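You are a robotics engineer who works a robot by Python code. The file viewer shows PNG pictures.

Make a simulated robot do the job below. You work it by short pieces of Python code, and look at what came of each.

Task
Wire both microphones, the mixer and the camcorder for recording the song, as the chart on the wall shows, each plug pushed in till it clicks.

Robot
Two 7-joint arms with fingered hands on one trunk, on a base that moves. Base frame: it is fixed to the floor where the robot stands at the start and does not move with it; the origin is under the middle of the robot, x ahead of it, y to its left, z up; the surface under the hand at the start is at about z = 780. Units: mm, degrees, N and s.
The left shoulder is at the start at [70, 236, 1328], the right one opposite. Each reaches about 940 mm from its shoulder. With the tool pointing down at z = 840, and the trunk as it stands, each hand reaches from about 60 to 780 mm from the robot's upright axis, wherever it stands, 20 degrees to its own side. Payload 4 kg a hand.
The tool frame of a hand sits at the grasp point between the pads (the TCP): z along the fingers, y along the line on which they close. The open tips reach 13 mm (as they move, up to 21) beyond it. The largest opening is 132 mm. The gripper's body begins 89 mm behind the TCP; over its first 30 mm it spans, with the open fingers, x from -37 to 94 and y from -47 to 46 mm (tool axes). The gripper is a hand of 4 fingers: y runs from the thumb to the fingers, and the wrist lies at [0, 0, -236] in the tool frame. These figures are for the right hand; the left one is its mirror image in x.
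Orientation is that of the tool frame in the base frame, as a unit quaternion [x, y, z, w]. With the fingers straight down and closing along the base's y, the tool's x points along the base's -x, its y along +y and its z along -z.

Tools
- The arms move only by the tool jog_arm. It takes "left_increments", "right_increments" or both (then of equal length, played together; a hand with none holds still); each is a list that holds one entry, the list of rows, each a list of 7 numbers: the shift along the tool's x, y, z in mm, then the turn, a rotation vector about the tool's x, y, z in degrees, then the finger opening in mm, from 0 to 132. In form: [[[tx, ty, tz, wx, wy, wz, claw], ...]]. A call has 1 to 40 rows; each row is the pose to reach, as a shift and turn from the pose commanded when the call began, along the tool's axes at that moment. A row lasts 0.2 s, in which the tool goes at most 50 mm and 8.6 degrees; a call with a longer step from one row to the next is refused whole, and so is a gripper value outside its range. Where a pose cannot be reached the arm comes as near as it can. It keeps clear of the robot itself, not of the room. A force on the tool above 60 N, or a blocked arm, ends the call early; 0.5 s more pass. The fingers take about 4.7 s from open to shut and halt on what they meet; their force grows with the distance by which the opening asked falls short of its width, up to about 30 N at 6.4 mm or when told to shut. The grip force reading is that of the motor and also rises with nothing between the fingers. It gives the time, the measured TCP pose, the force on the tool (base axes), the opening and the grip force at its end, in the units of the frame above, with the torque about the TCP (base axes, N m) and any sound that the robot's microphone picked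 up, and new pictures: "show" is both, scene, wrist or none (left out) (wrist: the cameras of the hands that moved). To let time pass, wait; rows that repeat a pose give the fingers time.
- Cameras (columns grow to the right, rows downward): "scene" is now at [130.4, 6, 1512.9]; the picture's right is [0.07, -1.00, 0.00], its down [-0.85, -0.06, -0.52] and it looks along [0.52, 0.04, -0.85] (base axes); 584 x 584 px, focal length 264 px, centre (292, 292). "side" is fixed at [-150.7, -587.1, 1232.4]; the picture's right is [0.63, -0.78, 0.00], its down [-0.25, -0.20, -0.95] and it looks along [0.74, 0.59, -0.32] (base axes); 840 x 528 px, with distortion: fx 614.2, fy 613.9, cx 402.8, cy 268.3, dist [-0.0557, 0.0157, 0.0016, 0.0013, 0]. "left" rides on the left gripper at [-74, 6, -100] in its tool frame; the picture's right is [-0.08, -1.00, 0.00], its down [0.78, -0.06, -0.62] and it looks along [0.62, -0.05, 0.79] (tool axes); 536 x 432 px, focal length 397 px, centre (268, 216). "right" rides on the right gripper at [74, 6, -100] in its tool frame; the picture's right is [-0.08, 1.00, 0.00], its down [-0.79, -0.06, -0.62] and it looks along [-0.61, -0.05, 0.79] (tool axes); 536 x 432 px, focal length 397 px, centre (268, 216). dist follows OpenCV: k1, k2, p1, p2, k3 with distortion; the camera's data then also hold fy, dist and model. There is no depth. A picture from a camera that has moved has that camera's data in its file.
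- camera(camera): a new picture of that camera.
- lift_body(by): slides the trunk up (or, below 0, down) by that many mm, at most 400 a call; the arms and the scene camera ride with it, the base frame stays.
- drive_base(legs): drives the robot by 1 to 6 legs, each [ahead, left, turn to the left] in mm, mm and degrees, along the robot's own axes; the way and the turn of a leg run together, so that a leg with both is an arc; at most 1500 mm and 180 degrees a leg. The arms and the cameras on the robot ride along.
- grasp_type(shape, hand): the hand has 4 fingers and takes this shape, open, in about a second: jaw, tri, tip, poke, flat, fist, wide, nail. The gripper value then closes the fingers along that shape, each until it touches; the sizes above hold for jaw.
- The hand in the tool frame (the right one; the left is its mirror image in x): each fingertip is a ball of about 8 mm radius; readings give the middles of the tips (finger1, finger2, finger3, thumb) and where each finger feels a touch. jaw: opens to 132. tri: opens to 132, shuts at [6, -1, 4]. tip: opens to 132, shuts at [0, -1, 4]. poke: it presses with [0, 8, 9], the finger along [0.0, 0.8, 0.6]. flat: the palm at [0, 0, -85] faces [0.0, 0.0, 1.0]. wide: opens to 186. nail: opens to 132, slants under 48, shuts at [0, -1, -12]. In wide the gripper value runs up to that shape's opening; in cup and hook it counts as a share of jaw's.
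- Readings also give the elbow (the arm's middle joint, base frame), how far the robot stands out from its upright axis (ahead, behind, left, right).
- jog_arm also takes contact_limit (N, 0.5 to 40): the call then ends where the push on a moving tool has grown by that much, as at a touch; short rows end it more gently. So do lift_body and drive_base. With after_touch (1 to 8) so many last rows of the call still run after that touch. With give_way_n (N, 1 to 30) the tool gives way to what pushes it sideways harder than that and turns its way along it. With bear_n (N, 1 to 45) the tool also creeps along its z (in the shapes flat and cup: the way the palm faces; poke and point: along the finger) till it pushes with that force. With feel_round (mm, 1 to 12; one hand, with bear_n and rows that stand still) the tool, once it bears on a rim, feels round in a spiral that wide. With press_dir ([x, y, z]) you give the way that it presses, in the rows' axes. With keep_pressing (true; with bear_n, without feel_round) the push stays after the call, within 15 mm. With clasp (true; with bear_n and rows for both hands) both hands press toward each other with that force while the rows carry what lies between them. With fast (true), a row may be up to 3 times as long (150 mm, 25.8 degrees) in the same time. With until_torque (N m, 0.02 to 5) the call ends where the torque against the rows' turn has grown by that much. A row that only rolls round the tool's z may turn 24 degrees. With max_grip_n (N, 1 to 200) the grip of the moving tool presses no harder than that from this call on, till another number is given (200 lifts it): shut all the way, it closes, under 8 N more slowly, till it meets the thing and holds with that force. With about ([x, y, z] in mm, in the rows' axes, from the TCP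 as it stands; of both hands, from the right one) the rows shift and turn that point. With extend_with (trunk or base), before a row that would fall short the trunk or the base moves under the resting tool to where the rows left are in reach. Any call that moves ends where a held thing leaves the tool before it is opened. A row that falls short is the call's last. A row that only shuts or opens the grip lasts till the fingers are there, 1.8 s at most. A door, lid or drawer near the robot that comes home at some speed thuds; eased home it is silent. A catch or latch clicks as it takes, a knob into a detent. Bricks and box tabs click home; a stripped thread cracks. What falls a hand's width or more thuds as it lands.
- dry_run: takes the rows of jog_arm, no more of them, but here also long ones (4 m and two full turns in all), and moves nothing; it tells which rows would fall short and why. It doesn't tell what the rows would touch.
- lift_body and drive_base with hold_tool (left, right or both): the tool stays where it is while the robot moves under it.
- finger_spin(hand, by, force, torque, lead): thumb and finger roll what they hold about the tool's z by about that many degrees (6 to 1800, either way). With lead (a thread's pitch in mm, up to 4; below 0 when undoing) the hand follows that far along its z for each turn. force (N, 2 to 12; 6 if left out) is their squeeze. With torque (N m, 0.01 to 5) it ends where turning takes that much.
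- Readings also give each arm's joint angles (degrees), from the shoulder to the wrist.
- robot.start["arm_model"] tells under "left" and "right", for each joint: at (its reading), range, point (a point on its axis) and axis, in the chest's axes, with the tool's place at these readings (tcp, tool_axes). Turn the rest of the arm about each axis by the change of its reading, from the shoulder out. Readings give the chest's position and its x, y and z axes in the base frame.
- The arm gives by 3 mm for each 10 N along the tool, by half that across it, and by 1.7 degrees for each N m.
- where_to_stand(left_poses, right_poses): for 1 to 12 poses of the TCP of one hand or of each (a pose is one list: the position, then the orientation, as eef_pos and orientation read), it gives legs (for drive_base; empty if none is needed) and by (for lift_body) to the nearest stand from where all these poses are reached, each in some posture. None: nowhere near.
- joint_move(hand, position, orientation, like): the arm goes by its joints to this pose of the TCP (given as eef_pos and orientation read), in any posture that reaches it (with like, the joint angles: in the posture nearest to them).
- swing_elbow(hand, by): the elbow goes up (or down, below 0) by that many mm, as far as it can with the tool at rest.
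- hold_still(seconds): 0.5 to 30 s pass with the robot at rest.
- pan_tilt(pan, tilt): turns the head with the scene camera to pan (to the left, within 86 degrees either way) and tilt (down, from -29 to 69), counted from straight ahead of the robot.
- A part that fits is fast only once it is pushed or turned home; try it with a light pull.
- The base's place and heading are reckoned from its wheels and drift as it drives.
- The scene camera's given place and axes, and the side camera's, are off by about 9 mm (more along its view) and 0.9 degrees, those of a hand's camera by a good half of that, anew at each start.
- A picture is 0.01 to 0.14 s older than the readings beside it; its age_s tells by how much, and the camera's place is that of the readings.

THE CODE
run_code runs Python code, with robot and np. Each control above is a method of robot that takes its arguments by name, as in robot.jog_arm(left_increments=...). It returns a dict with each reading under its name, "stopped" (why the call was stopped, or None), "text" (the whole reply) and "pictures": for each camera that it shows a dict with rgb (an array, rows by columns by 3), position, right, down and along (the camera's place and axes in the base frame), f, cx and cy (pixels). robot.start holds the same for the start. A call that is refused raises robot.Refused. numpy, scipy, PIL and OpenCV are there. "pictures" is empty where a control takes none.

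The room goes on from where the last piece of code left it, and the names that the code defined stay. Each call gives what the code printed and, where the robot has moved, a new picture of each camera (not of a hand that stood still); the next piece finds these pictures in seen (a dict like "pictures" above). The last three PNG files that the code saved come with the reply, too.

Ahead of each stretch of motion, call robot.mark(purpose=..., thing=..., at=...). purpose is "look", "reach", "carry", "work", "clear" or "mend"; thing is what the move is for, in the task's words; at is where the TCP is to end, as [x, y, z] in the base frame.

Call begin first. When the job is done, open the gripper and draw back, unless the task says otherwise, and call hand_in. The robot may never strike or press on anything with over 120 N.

Request:
begin()

```text
The code runs in /workdir/runs/start0.
clock: 0.0
left_eef_pos: [417.8, 246.5, 1144.2]
left_orientation: [0.0, 1.0, 0.0, 0.0]
left_wrist_force: [0.1, -0.6, 0.4]
left_torque: [0.02, 0.03, -0.01]
left_gripper_width: 131.9
left_grasp_force: 0.2
left_shape: jaw
left_fingertips: [[-22.9, 73.9, 4.8], [0.3, 72.8, 5.2], [23.0, 73.9, 5.6], [0.4, -76.1, 4.0]]
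left_joint angles: [-29.0, 138.6, 38.7, 129.7, -60.1, 29.5, -103.8]
left_elbow: [224.0, 450.5, 1555.2]
right_eef_pos: [544.9, -125.3, 1129.3]
right_orientation: [0.0, 1.0, 0.0, 0.0]
right_wrist_force: [-0.2, -0.8, -0.6]
right_torque: [0.01, 0.0, 0.01]
right_gripper_width: 132.0
right_grasp_force: 0.1
right_shape: jaw
right_fingertips: [[23.0, 74.0, 4.3], [0.5, 74.1, 5.2], [-22.9, 74.4, 4.8], [0.6, -73.9, 3.4]]
right_joint angles: [114.6, 25.3, -105.4, 94.8, -83.7, 21.6, 67.7]
right_elbow: [373.8, -357.0, 1456.5]
trunk travel left (down, up): [-807.0, 133.0]
robot x, y, heading: [0.3, 0.8, 0.2]
stands out: [596.0, 288.0, 533.0, 431.0]
chest position: [4.6, 1.8, 1328.5]
chest axes: [[1.0, 0.0, -0.0034], [0.0, 1.0, -0.0005], [0.0034, 0.0005, 1.0]]
head pan, tilt: [3.9, 58.2]
at 0 s; pictures: scene, right, left, side
```

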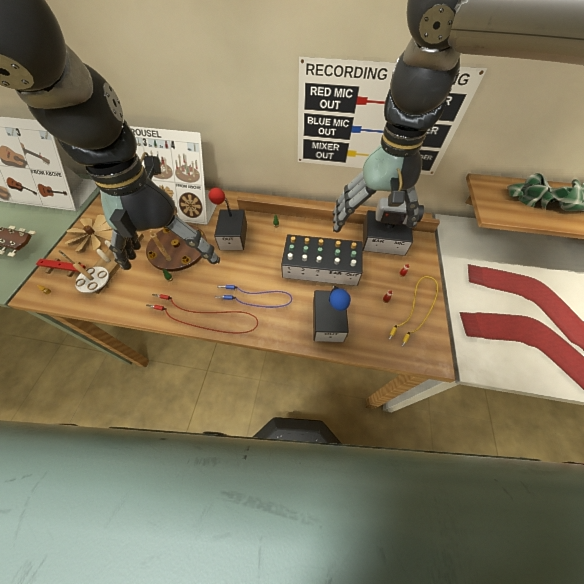

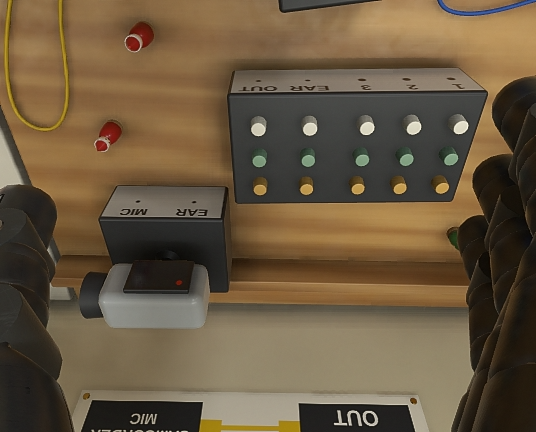

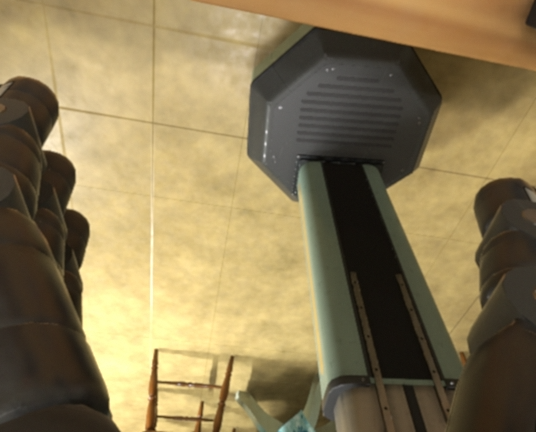

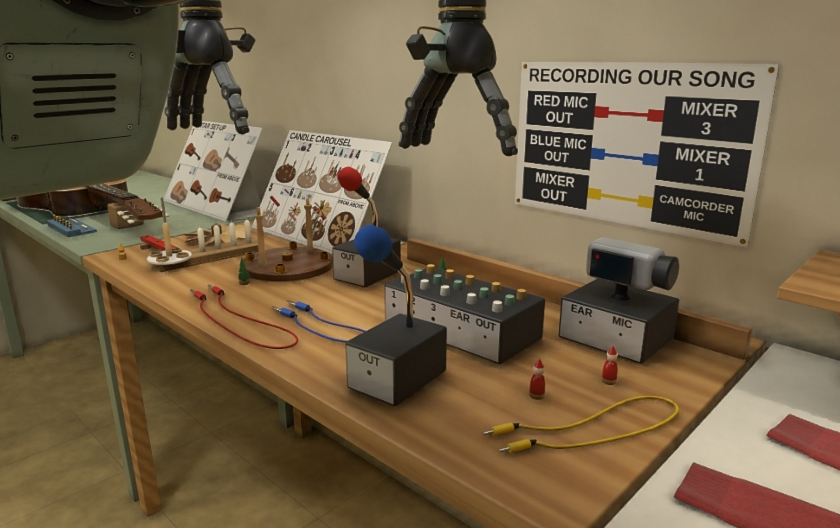

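```python
from PIL import Image
import cv2, json
st=robot.start
print(st.keys())
for k,v in st['pictures'].items():
    print(k,{a:(b if a!='rgb' else b.shape) for a,b in v.items()})
print(st['arm_model'])
def crop(p,box,s,name):
    im=Image.fromarray(p['rgb'] if isinstance(p,dict) else p).crop(box)
    im=im.resize((int(im.width*s),int(im.height*s)),Image.LANCZOS); im.save(name)
P0=st['pictures']
crop(P0['scene'],(130,170,460,380),4,'a.png')
crop(P0['side'],(160,150,720,480),2.5,'b.png')
```

```text
dict_keys(['stopped', 'text', 'clock', 'left_eef_pos', 'left_orientation', 'left_wrist_force', 'left_torque', 'left_gripper_width', 'left_grasp_force', 'left_shape', 'left_fingertips', 'left_joint angles', 'left_elbow', 'right_eef_pos', 'right_orientation', 'right_wrist_force', 'right_torque', 'right_gripper_width', 'right_grasp_force', 'right_shape', 'right_fingertips', 'right_joint angles', 'right_elbow', 'trunk travel left (down, up)', 'robot x, y, heading', 'stands out', 'chest position', 'chest axes', 'head pan, tilt', 'pictures', 'arm_model'])
scene {'position': array([ 130.4,    6. , 1512.9]), 'right': array([ 6.790e-02, -9.977e-01,  3.000e-04]), 'down': array([-0.8501, -0.058 , -0.5234]), 'along': array([ 0.5222,  0.0353, -0.8521]), 'f': 264.3, 'cx': 292.0, 'cy': 292.0, 'age_s': 0.053, 'rgb': (584, 584, 3)}
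right {'position': array([ 471.1, -119.6, 1229.2]), 'right': array([7.71e-02, 9.97e-01, 6.00e-04]), 'down': array([ 0.785 , -0.061 ,  0.6165]), 'along': array([ 0.6147, -0.0471, -0.7874]), 'f': 397.1, 'cx': 268.0, 'cy': 216.0, 'age_s': 0.033, 'rgb': (432, 536, 3)}
left {'position': array([ 491.9,  254.6, 1243.9]), 'right': array([ 7.780e-02, -9.969e-01, -5.000e-04]), 'down': array([-0.7849, -0.0615,  0.6166]), 'along': array([-0.6148, -0.0475, -0.7873]), 'f': 397.1, 'cx': 268.0, 'cy': 216.0, 'age_s': 0.033, 'rgb': (432, 536, 3)}
side {'position': array([-150.7, -587.1, 1232.4]), 'right': array([ 0.6252, -0.7805,  0.    ]), 'down': array([-0.2531, -0.2027, -0.946 ]), 'along': array([ 0.7383,  0.5914, -0.3243]), 'f': 614.2, 'cx': 402.8, 'cy': 268.3, 'fy': 613.9, 'dist': array([-0.0557,  0.0157,  0.0016,  0.0013,  0.    ]), 'model': 'radial', 'age_s': 0.05, 'rgb': (528, 840, 3)}
{'left': {'at': [-29.0, 138.64, 38.7, 129.69, -60.14, 29.46, -103.83], 'range': [[-66.0, 170.0], [-23.0, 147.0], [-147.0, 147.0], [2.0, 144.0], [-84.0, 84.0], [-115.0, 115.0], [-172.0, 172.0]], 'point': [[65.4, 161.6, 0.6], [65.4, 234.8, 0.6], [103.1, 303.6, 69.2], [218.8, 449.5, 228.8], [370.8, 236.7, 123.6], [408.7, 246.0, 55.5], [409.1, 246.0, 0.5]], 'axis': [[0.0, -1.0, -0.0005], [0.8763, 0.0003, -0.4818], [-0.3616, -0.6604, -0.6581], [0.2995, 0.5861, -0.7528], [-0.8422, -0.2084, -0.4973], [-0.2398, 0.9708, -0.0008], [-0.0064, -0.0007, 1.0]], 'slides': [False, False, False, False, False, False, False], 'tcp': [410.2, 246.1, -180.9], 'tool_axes': [[-1.0, -0.0007, -0.0064], [-0.0007, 1.0, 0.0007], [0.0064, 0.0007, -1.0]]}, 'right': {'at': [114.65, 25.34, -105.39, 94.8, -83.71, 21.56, 67.7], 'range': [[-66.0, 170.0], [-23.0, 147.0], [-147.0, 147.0], [2.0, 144.0], [-84.0, 84.0], [-115.0, 115.0], [-172.0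, 172.0]], 'point': [[65.4, -163.0, 0.4], [65.4, -236.2, 0.4], [150.9, -280.8, 39.9], [365.6, -357.6, 130.1], [508.9, -115.4, 114.2], [536.1, -126.3, 41.4], [536.4, -126.2, -13.6]], 'axis': [[0.0, -1.0, -0.0005], [0.4201, 0.0005, -0.9075], [0.8202, -0.4282, 0.3795], [-0.302, 0.2394, 0.9228], [0.858, -0.3537, 0.3725], [0.38, 0.925, 0.0031], [0.0063, 0.0008, -1.0]], 'slides': [False, False, False, False, False, False, False], 'tcp': [537.6, -126.1, -195.0], 'tool_axes': [[-1.0, 0.0007, -0.0063], [0.0007, 1.0, 0.0008], [0.0063, 0.0008, -1.0]]}}
at 0 s; pictures: a.png, b.png
```

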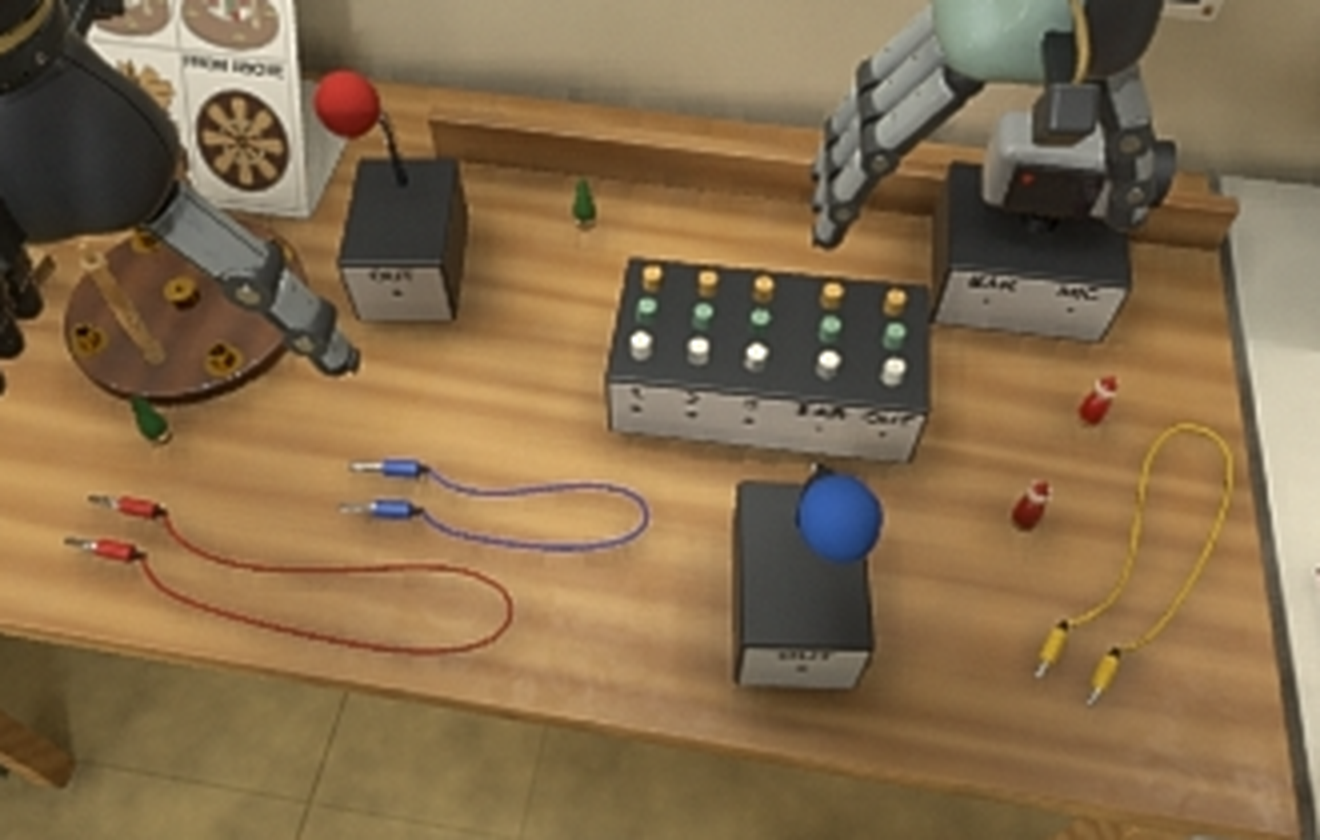

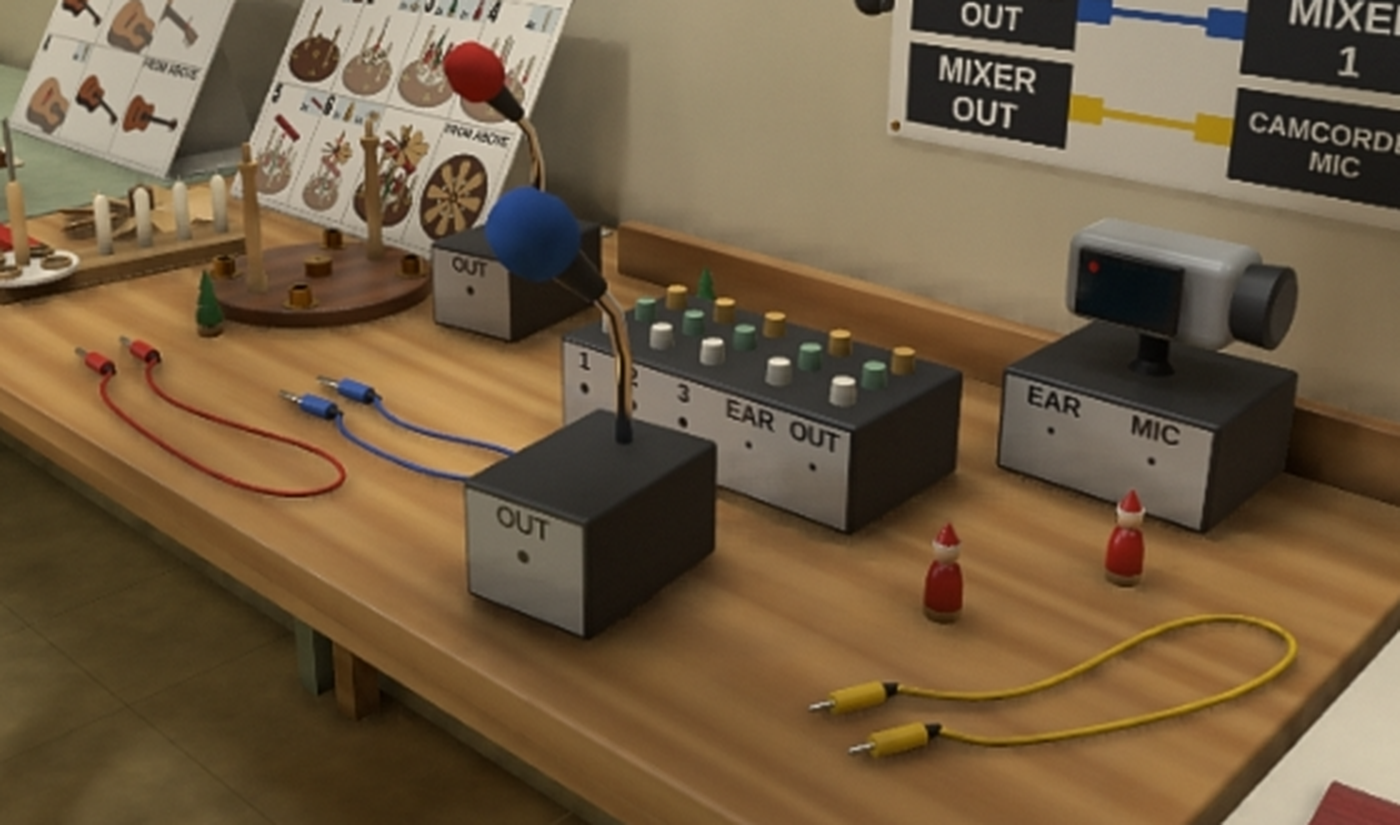

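```python
from PIL import ImageDraw
from scipy.spatial.transform import Rotation as Rot
from scipy.optimize import least_squares
np.set_printoptions(precision=2,suppress=True,linewidth=160)
def ray(p,u,v):
    x=(u-p['cx'])/p['f']; y=(v-p['cy'])/p.get('fy',p['f'])
    if 'dist' in p:
        K=np.array([[p['f'],0,p['cx']],[0,p['fy'],p['cy']],[0,0,1.]])
        x,y=cv2.undistortPoints(np.array([[[u,v]]],float),K,np.array(p['dist']))[0,0]
    d=np.array(p['along'])+x*np.array(p['right'])+y*np.array(p['down'])
    return np.array(p['position'],float),d/np.linalg.norm(d)
def proj(p,X):
    d=np.asarray(X,float)-np.array(p['position'])
    z=d@np.array(p['along']); x=d@np.array(p['right'])/z; y=d@np.array(p['down'])/z
    if 'dist' in p:
        k1,k2,p1,p2,k3=p['dist']; r=x*x+y*y; f=1+k1*r+k2*r*r
        x,y=x*f+2*p1*x*y+p2*(r+2*x*x), y*f+p1*(r+2*y*y)+2*p2*x*y
    return np.stack([p['cx']+p['f']*x,p['cy']+p.get('fy',p['f'])*y],-1)
def onz(p,u,v,z):
    o,d=ray(p,u,v); return o+d*(z-o[2])/d[2]
def tri(*obs):
    A=np.zeros((3,3));b=np.zeros(3);rs=[]
    for p,u,v in obs:
        o,d=ray(p,u,v);M=np.eye(3)-np.outer(d,d);A+=M;b+=M@o;rs.append((M,o))
    X=np.linalg.solve(A,b)
    return X,[round(float(np.linalg.norm(M@(X-o))),1) for M,o in rs]
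def zoom(p,box,s,name,step=10,marks=None):
    a=p['rgb'] if isinstance(p,dict) else p
    im=Image.fromarray(a).crop(box); im=im.resize((int(im.width*s),int(im.height*s)),Image.BICUBIC)
    d=ImageDraw.Draw(im)
    for x in range((box[0]//step+1)*step,box[2],step):
        X=(x-box[0])*s; d.line([(X,0),(X,8)],fill=(0,255,255)); d.text((X+2,8),str(x),fill=(0,255,255))
    for y in range((box[1]//step+1)*step,box[3],step):
        Y=(y-box[1])*s; d.line([(0,Y),(8,Y)],fill=(0,255,255)); d.text((10,Y-4),str(y),fill=(0,255,255))
    if marks is not None:
        for m in marks:
            X=(m[0]-box[0])*s;Y=(m[1]-box[1])*s
            d.line([(X-5,Y),(X+5,Y)],fill=(0,255,0));d.line([(X,Y-5),(X,Y+5)],fill=(0,255,0))
    im.save(name)
zoom(P0['scene'],(140,180,300,340),7,'a.png')
zoom(P0['scene'],(270,190,450,360),7,'b.png')
zoom(P0['right'],(70,0,500,240),3,'c.png',20)
```

```text
at 0 s; pictures: a.png, b.png, c.png
```

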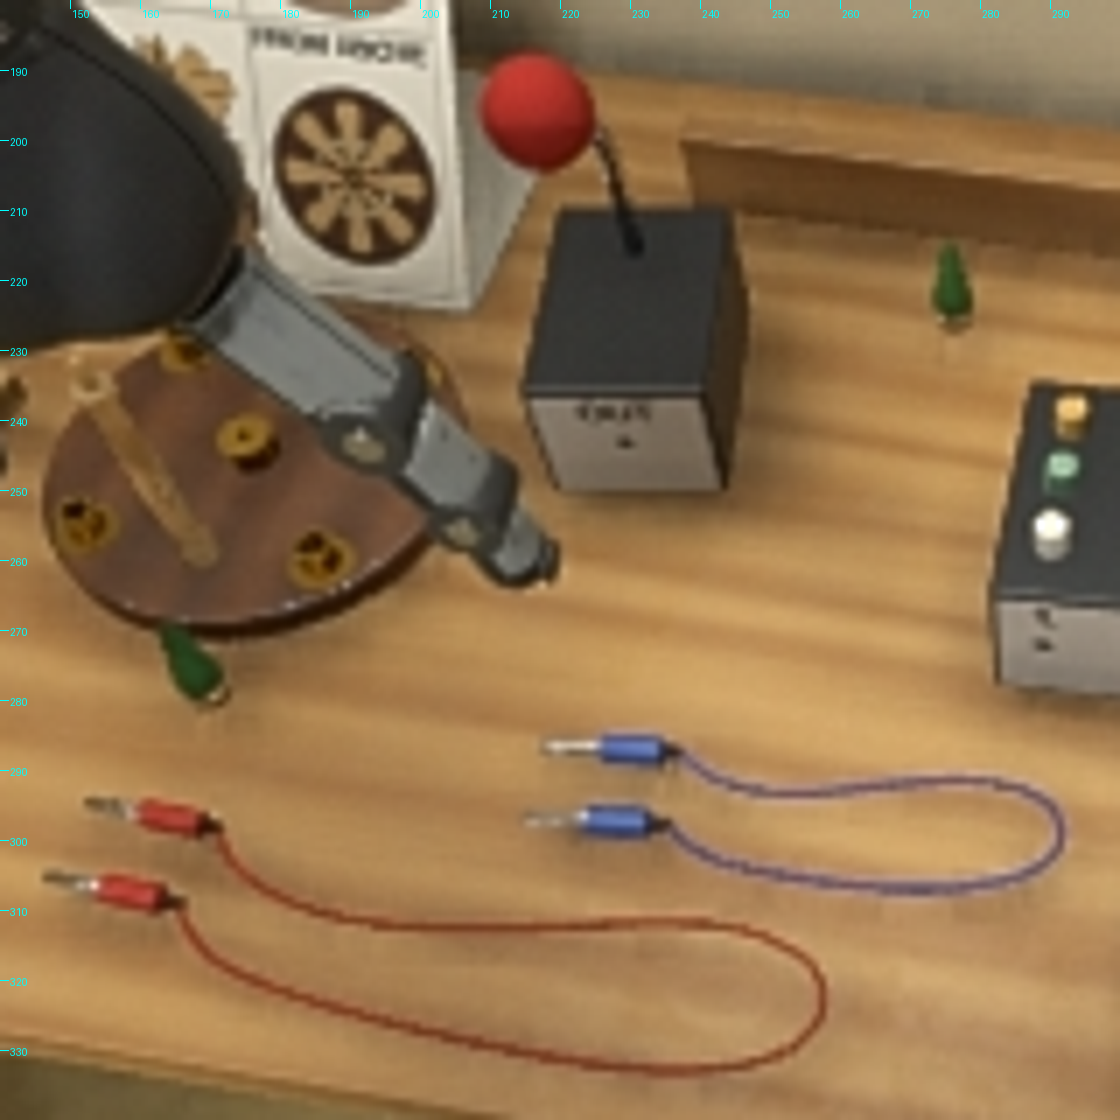

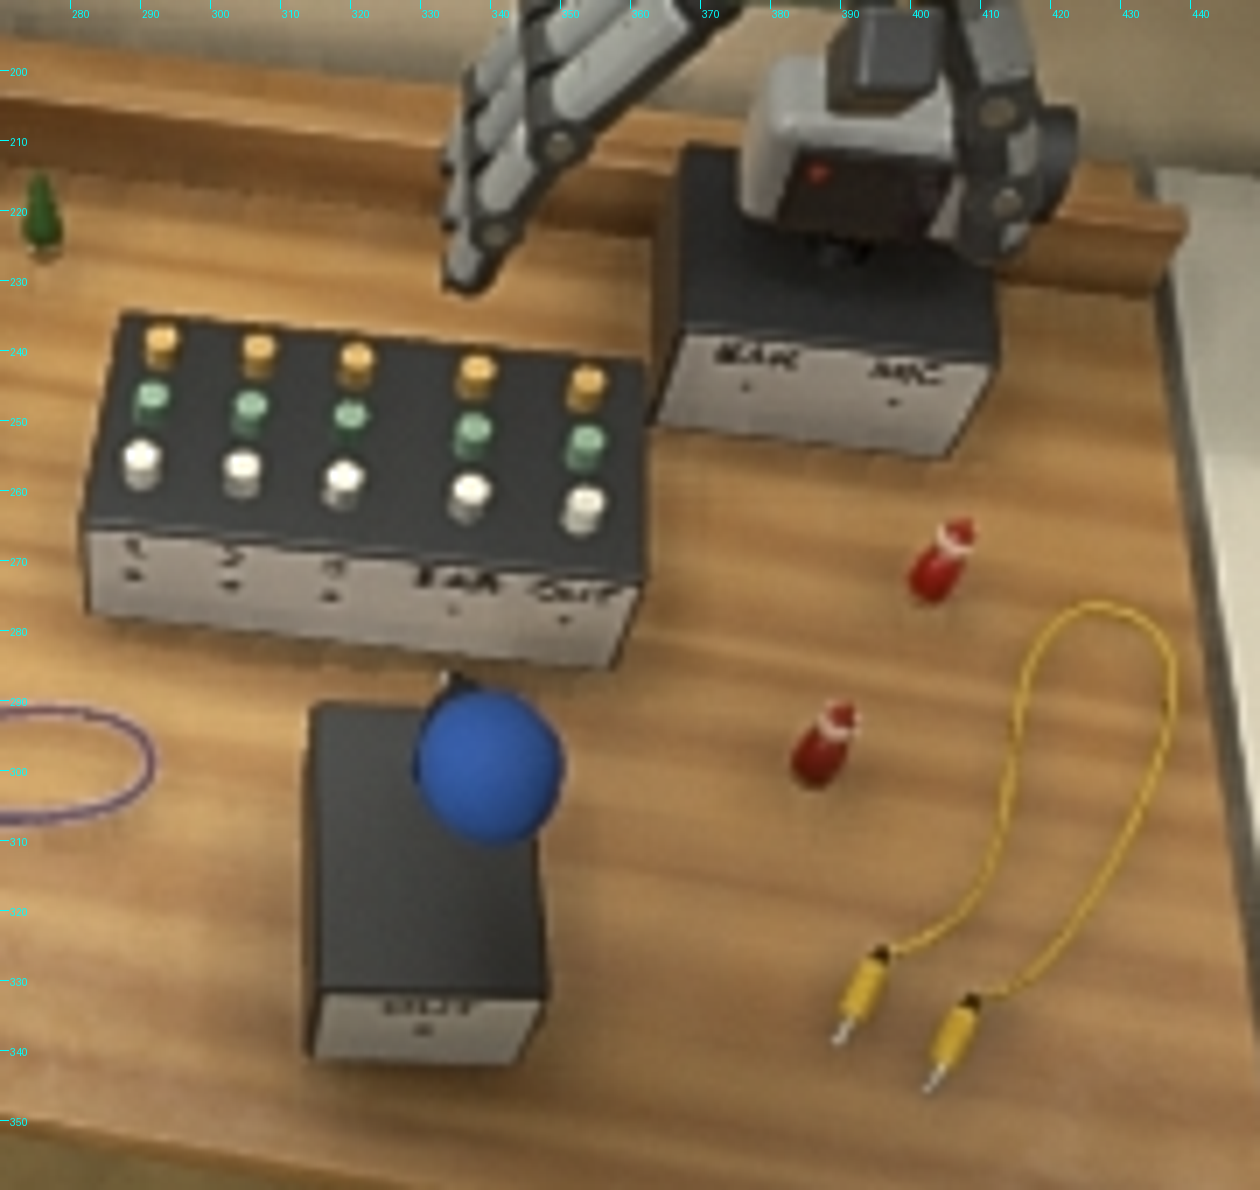

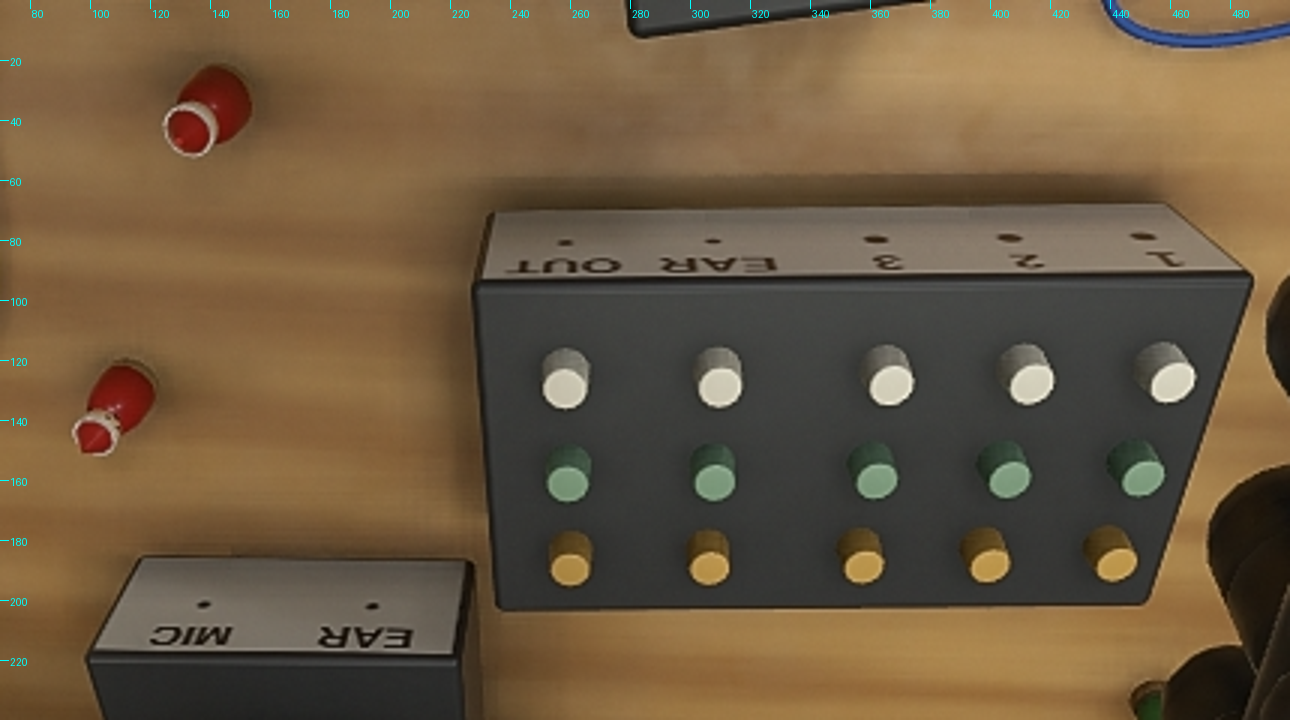

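```python
zoom(P0['side'],(180,220,400,360),6,'a.png')
zoom(P0['side'],(330,260,560,420),6,'b.png')
zoom(P0['side'],(470,270,700,470),6,'c.png')
```

```text
at 0 s; pictures: a.png, b.png, c.png
```

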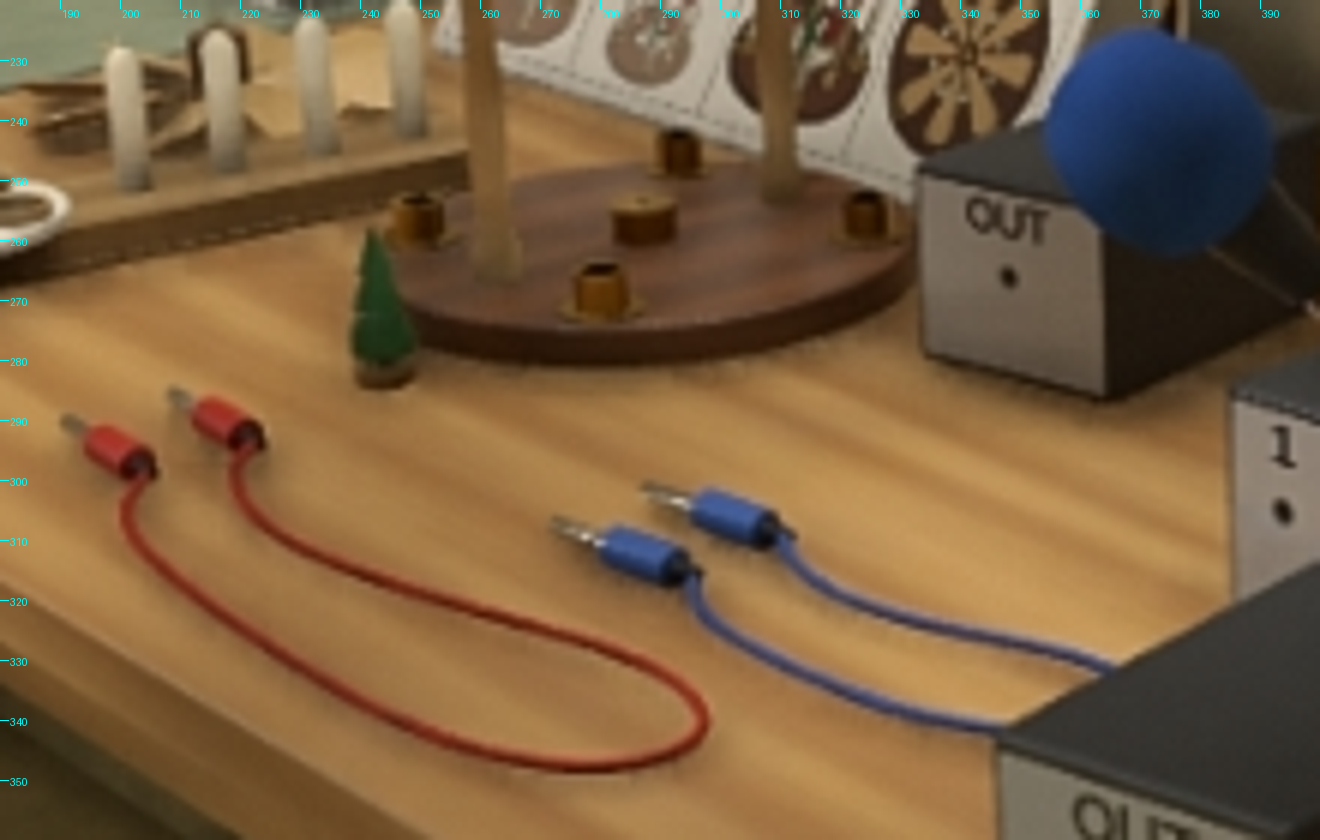

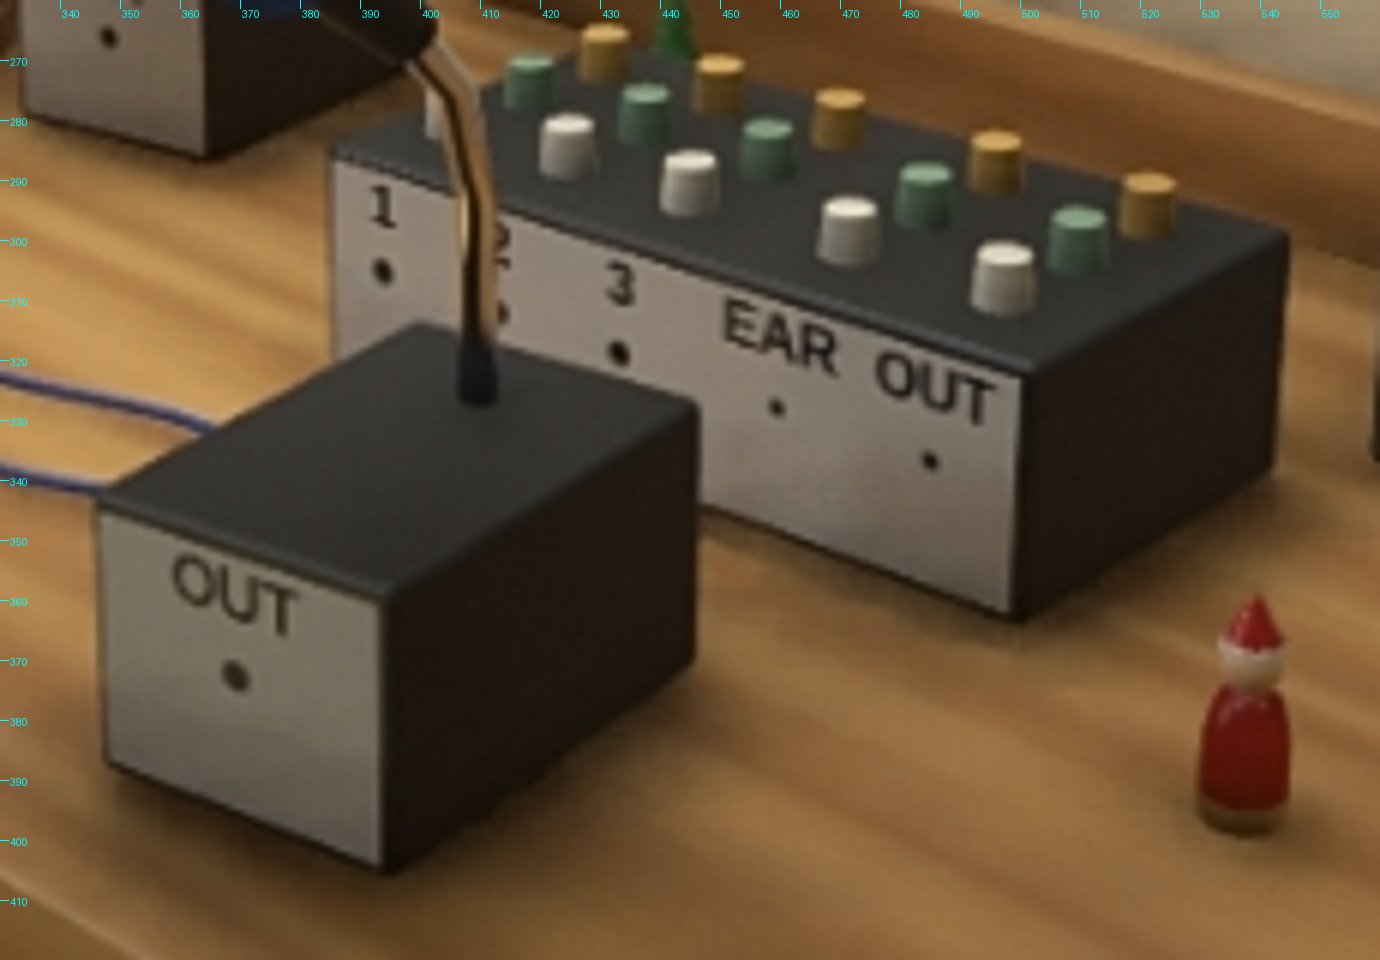

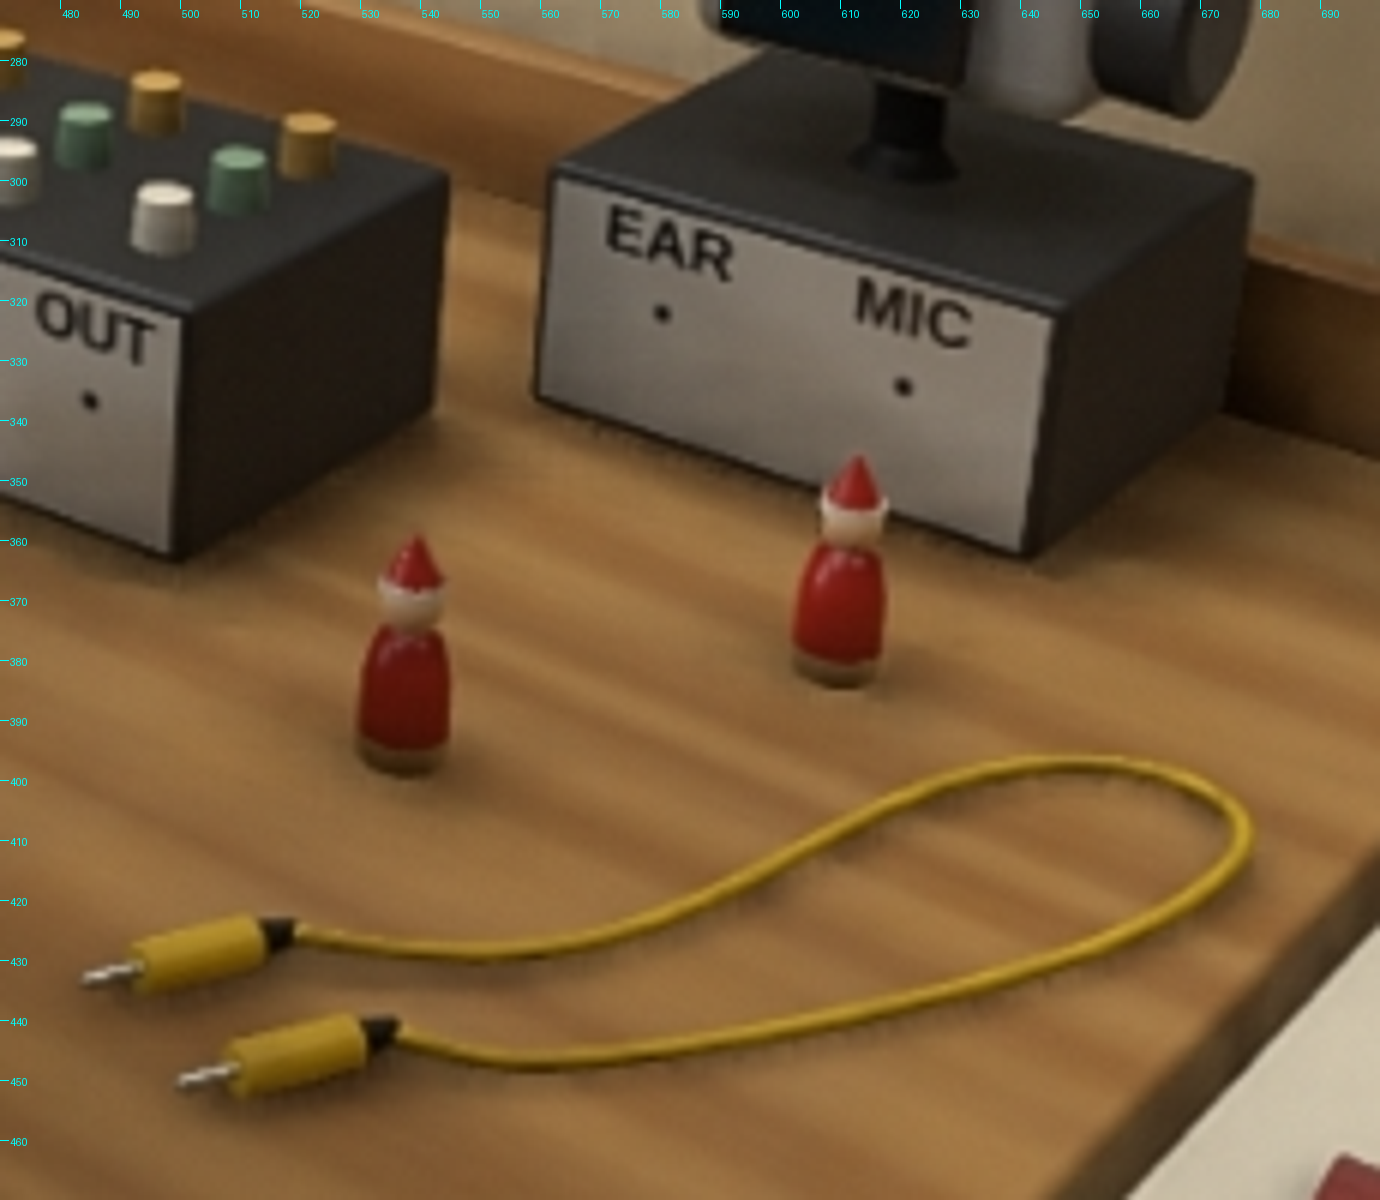

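```python
sa=lambda x,y:('scene',140+x/7,180+y/7); sb=lambda x,y:('scene',270+x/7,190+y/7); rc=lambda x,y:('right',70+x/3,y/3)
da=lambda x,y:('side',180+x/6,220+y/6); db=lambda x,y:('side',330+x/6,260+y/6); dc=lambda x,y:('side',470+x/6,270+y/6)
F={'redOUT':[sa(625,441),da(1008,277)],'rTL':[sa(526,392),da(920,168)],'rBL':[sa(556,491),da(924,355)],'rBR':[sa(728,491),da(1108,399)],
'M1':[sb(134,575),db(382,271),rc(1142,236)],'M2':[sb(231,585),db(499,313),rc(1009,237.5)],'M3':[sb(331,596),db(619,353),rc(875.5,239)],
'MEAR':[sb(453,609),db(777,408),rc(713,241)],'MOUT':[sb(564,620),db(930,461),rc(565,243)],
'cEAR':[sb(746,387),dc(662,314),rc(372,606)],'cMIC':[sb(894,402),dc(903,387),rc(204,604.5)],'blueOUT':[sb(423,1029),db(236,676)],
'bTL':[sb(322,993),db(99,506)],'bTR':[sb(545,999),db(384,602)],'bBL':[sb(314,1059),db(106,760)],'bBR':[sb(516,1064),db(383,868)],
'mTL':[sb(89,528),db(333,159),rc(1250,271)],'mTR':[sb(640,584),db(1024,377),rc(481,280)],'mBR':[sb(611,668),db(1013,615),rc(495,213)],'mBL':[sb(91,612),rc(1167,204)],
'cTL':[sb(685,333),dc(555,178),rc(457,650)],'cTR':[sb(995,366),dc(1055,318),rc(92,648)],'cBL':[sb(653,426),dc(537,397),rc(467,562)],'cBR':[sb(944,457),dc(1024,553),rc(143,557)],
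'S1':[sb(848,705),dc(419,535),rc(180,141)],'S2':[sb(968,520),dc(859,455),rc(92,450)],
'yAt':[sb(836,1045),dc(82,980)],'yAb':[sb(884,947),dc(296,931)],'yBt':[sb(926,1092),dc(177,1082)],'yBb':[sb(976,995),dc(398,1028)],
'bAt':[sa(541,747),da(641,486)],'bAb':[sa(682,751),da(793,535)],'bBt':[sa(525,821),da(551,521)],'bBb':[sa(670,825),da(702,575)],
'rAt':[sa(85,802),da(168,392)],'rAb':[sa(222,827),da(262,443)],'rBt':[sa(43,876),da(62,419)],'rBb':[sa(185,905),da(155,472)],
'tree':[sa(165,622),da(372,228)],'blueball':[sb(489,767),da(1160,143)],'redball':[sa(537,112),('side',349.5,178.5)],
}
for nm,S,R_,D in [('w',[(142,456),(243,465),(344,476),(471,489),(586,502)],[(1173,382),(1032,383),(891,385),(720,386),(565,388)],[None,(568,124),(690,161),(849,208),(1004,253)]),
 ('g',[(152,394),(251,404),(351,414),(474,428),(588,439)],[(1142,478),(1010,479),(876,480),(715,482),(567,483)],[(529,64),(645,94),(768,129),(925,174),(1079,217)]),
 ('o',[(162,338),(259,347),(357,356),(478,369),(589,380)],[(1117,564),(990,565),(864,566),(709,567),(570,568)],[(604,34),(719,64),(840,97),(996,140),(1149,183)])]:
    for i in range(5):
        F[nm+str(i)]=[sb(*S[i]),rc(*R_[i])]+([db(*D[i])] if D[i] else [])
def corr(p,c):
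    # c: 3 shift, 3 rot (deg) in camera axes
    M=np.array([p['right'],p['down'],p['along']],float).T
    U,_,Vt=np.linalg.svd(M);M=U@Vt
    M2=M@Rot.from_rotvec(np.radians(c[3:6])).as_matrix()
    q=dict(p); q['position']=np.array(p['position'])+M@c[:3]; q['right'],q['down'],q['along']=M2.T
    return q
names=list(F); cams=['scene','side','right']
X0=np.array([tri(*[(P0[c],u,v) for c,u,v in F[n]])[0] for n in names])
def res(x):
    C={c:corr(P0[c],x[6*i:6*i+6]) for i,c in enumerate(cams)}
    X=x[19:].reshape(-1,3); r=[]; zt=x[18]
    for n,Xi in zip(names,X):
        for c,u,v in F[n]: r+=list((proj(C[c],Xi)-[u,v])/(0.3 if n[0] in 'Mwgo' or 'OUT' in n or n in('cEAR','cMIC') else 0.6))
        if n in('rBL','rBR','bBL','bBR','mBL','mBR','cBL','cBR'): r.append((Xi[2]-zt-1)/1.0)
        if n[1] in 'AB' and n[-1] in 'tb' and len(n)==3: r.append((Xi[2]-zt-7)/1.0)
    for i,s in enumerate([1,1,0.55]):
        r+=list(x[6*i:6*i+3]/np.array([5,5,8])/s)+list(x[6*i+3:6*i+6]/0.55/s)
    r.append((zt-780)/5)
    return np.array(r)
sol=least_squares(res,np.r_[np.zeros(18),780,X0.ravel()])
print(sol.cost,sol.x[:18].reshape(3,6),sol.x[18])
W=dict(zip(names,sol.x[19:].reshape(-1,3)))
for n in names: print(n,W[n])
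CC={c:sol.x[6*i:6*i+6] for i,c in enumerate(cams)}
```

```text
31.605514754312917 [[-2.47 -0.77  0.13 -0.37 -0.22  0.09]
 [ 0.95 -2.38 -4.53 -0.02 -0.1   0.39]
 [-0.37 -0.85  2.38  0.32 -0.12 -0.11]] 780.968229559087
redOUT [732.15 269.89 820.16]
rTL [731.46 310.81 852.87]
rBL [730.6  312.62 781.91]
rBR [735.41 226.4  782.38]
M1 [622.48  54.02 821.14]
M2 [620.     9.28 820.27]
M3 [616.7  -36.1  821.06]
MEAR [613.25 -91.21 820.86]
MOUT [ 610.08 -141.45  820.88]
cEAR [ 756.12 -236.41  820.08]
cMIC [ 749.93 -306.6   820.32]
blueOUT [409.94 -76.39 821.84]
bTL [409.72 -34.35 852.89]
bTR [ 412.63 -119.07  853.55]
bBL [409.91 -33.5  783.24]
bBR [ 413.67 -117.2   783.19]
mTL [625.33  77.05 851.29]
mTR [ 609.28 -167.95  852.28]
mBR [ 610.21 -168.17  783.08]
mBL [625.87  77.18 782.19]
cTL [ 760.5  -198.88  849.34]
cTR [ 747.05 -343.42  850.88]
cBL [ 761.7  -200.05  782.16]
cBR [ 748.37 -343.7   782.72]
S1 [ 563.88 -257.45  837.06]
S2 [ 668.37 -322.35  835.73]
yAt [ 427.78 -252.19  787.18]
yAb [ 472.8  -278.4   786.77]
yBt [ 409.25 -286.09  787.03]
yBb [ 453.19 -312.85  787.12]
bAt [572.68 285.1  787.97]
bAb [575.99 217.81 787.52]
bBt [533.8  283.94 788.18]
bBb [536.42 216.43 787.56]
rAt [529.7  486.4  787.82]
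rAb [520.94 419.5  787.63]
rBt [490.79 492.19 787.9 ]
rBb [481.46 424.02 787.86]
tree [596.48 450.08 837.99]
blueball [ 425.63  -75.47 1004.93]
redball [ 746.57  270.63 1004.8 ]
w0 [652.92  52.4  870.07]
w1 [649.98   7.2  869.96]
w2 [647.33 -37.93 869.65]
w3 [643.33 -93.17 869.98]
w4 [ 640.12 -143.25  870.16]
g0 [689.09  50.48 868.44]
g1 [685.44   5.09 869.59]
g2 [682.41 -40.45 869.6 ]
g3 [678.96 -95.3  869.54]
g4 [ 675.32 -145.83  869.98]
o0 [723.83  48.26 869.12]
o1 [720.41   2.66 869.78]
o2 [717.4  -42.47 869.9 ]
o3 [713.34 -97.95 870.18]
o4 [ 710.5  -148.    869.57]
at 0 s; pictures: none, as the robot has not moved
```

```python
def ortho(p,z,name,xr=(330,900),yr=(560,-520),s=1.3,marks=None):
    xs=np.arange(xr[1],xr[0],-1/s); ys=np.arange(yr[0],yr[1],-1/s)
    G=np.stack(list(np.meshgrid(xs,ys,indexing='ij'))+[np.full((len(xs),len(ys)),z)],-1)
    uv=proj(p,G).astype(np.float32)-0.5
    im=Image.fromarray(cv2.remap(p['rgb'],uv[...,0],uv[...,1],cv2.INTER_CUBIC)); d=ImageDraw.Draw(im)
    stp=50 if s<4 else 10
    for x in range(int(np.ceil(xr[0]/stp))*stp,int(xr[1]),stp): d.text((12,(xr[1]-x)*s-5),str(x),fill=(0,255,255)); d.line([(0,(xr[1]-x)*s),(10,(xr[1]-x)*s)],fill=(0,255,255))
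    for y in range(int(np.ceil(yr[1]/stp))*stp,int(yr[0]),stp): d.text(((yr[0]-y)*s-8,12),str(y),fill=(0,255,255)); d.line([((yr[0]-y)*s,0),((yr[0]-y)*s,10)],fill=(0,255,255))
    if marks is not None:
        for m in marks:
            X=(yr[0]-m[1])*s;Y=(xr[1]-m[0])*s
            d.line([(X-5,Y),(X+5,Y)],fill=(0,255,0));d.line([(X,Y-5),(X,Y+5)],fill=(0,255,0))
    im.save(name)
S0=corr(P0['scene'],CC['scene']); D0=corr(P0['side'],CC['side'])
ortho(S0,784,'a.png')
zoom(P0['side'],(390,0,530,170),6,'b.png')
zoom(P0['side'],(150,0,290,150),6,'c.png')
print('blue box back', onz(D0,*db(698,404)[1:],853), onz(D0,*db(420,322)[1:],853),'neck',onz(D0,*db(477,398)[1:],853))
print('santas',onz(D0,*dc(403,755)[1:],781),onz(D0,*dc(838,670)[1:],781))
```

```text
blue box back [ 543.8  -112.86  853.  ] [541.74 -25.26 853.  ] neck [512.84 -66.97 853.  ]
santas [ 560.82 -259.47  781.  ] [ 662.98 -326.19  781.  ]
at 0 s; pictures: a.png, b.png, c.png
```

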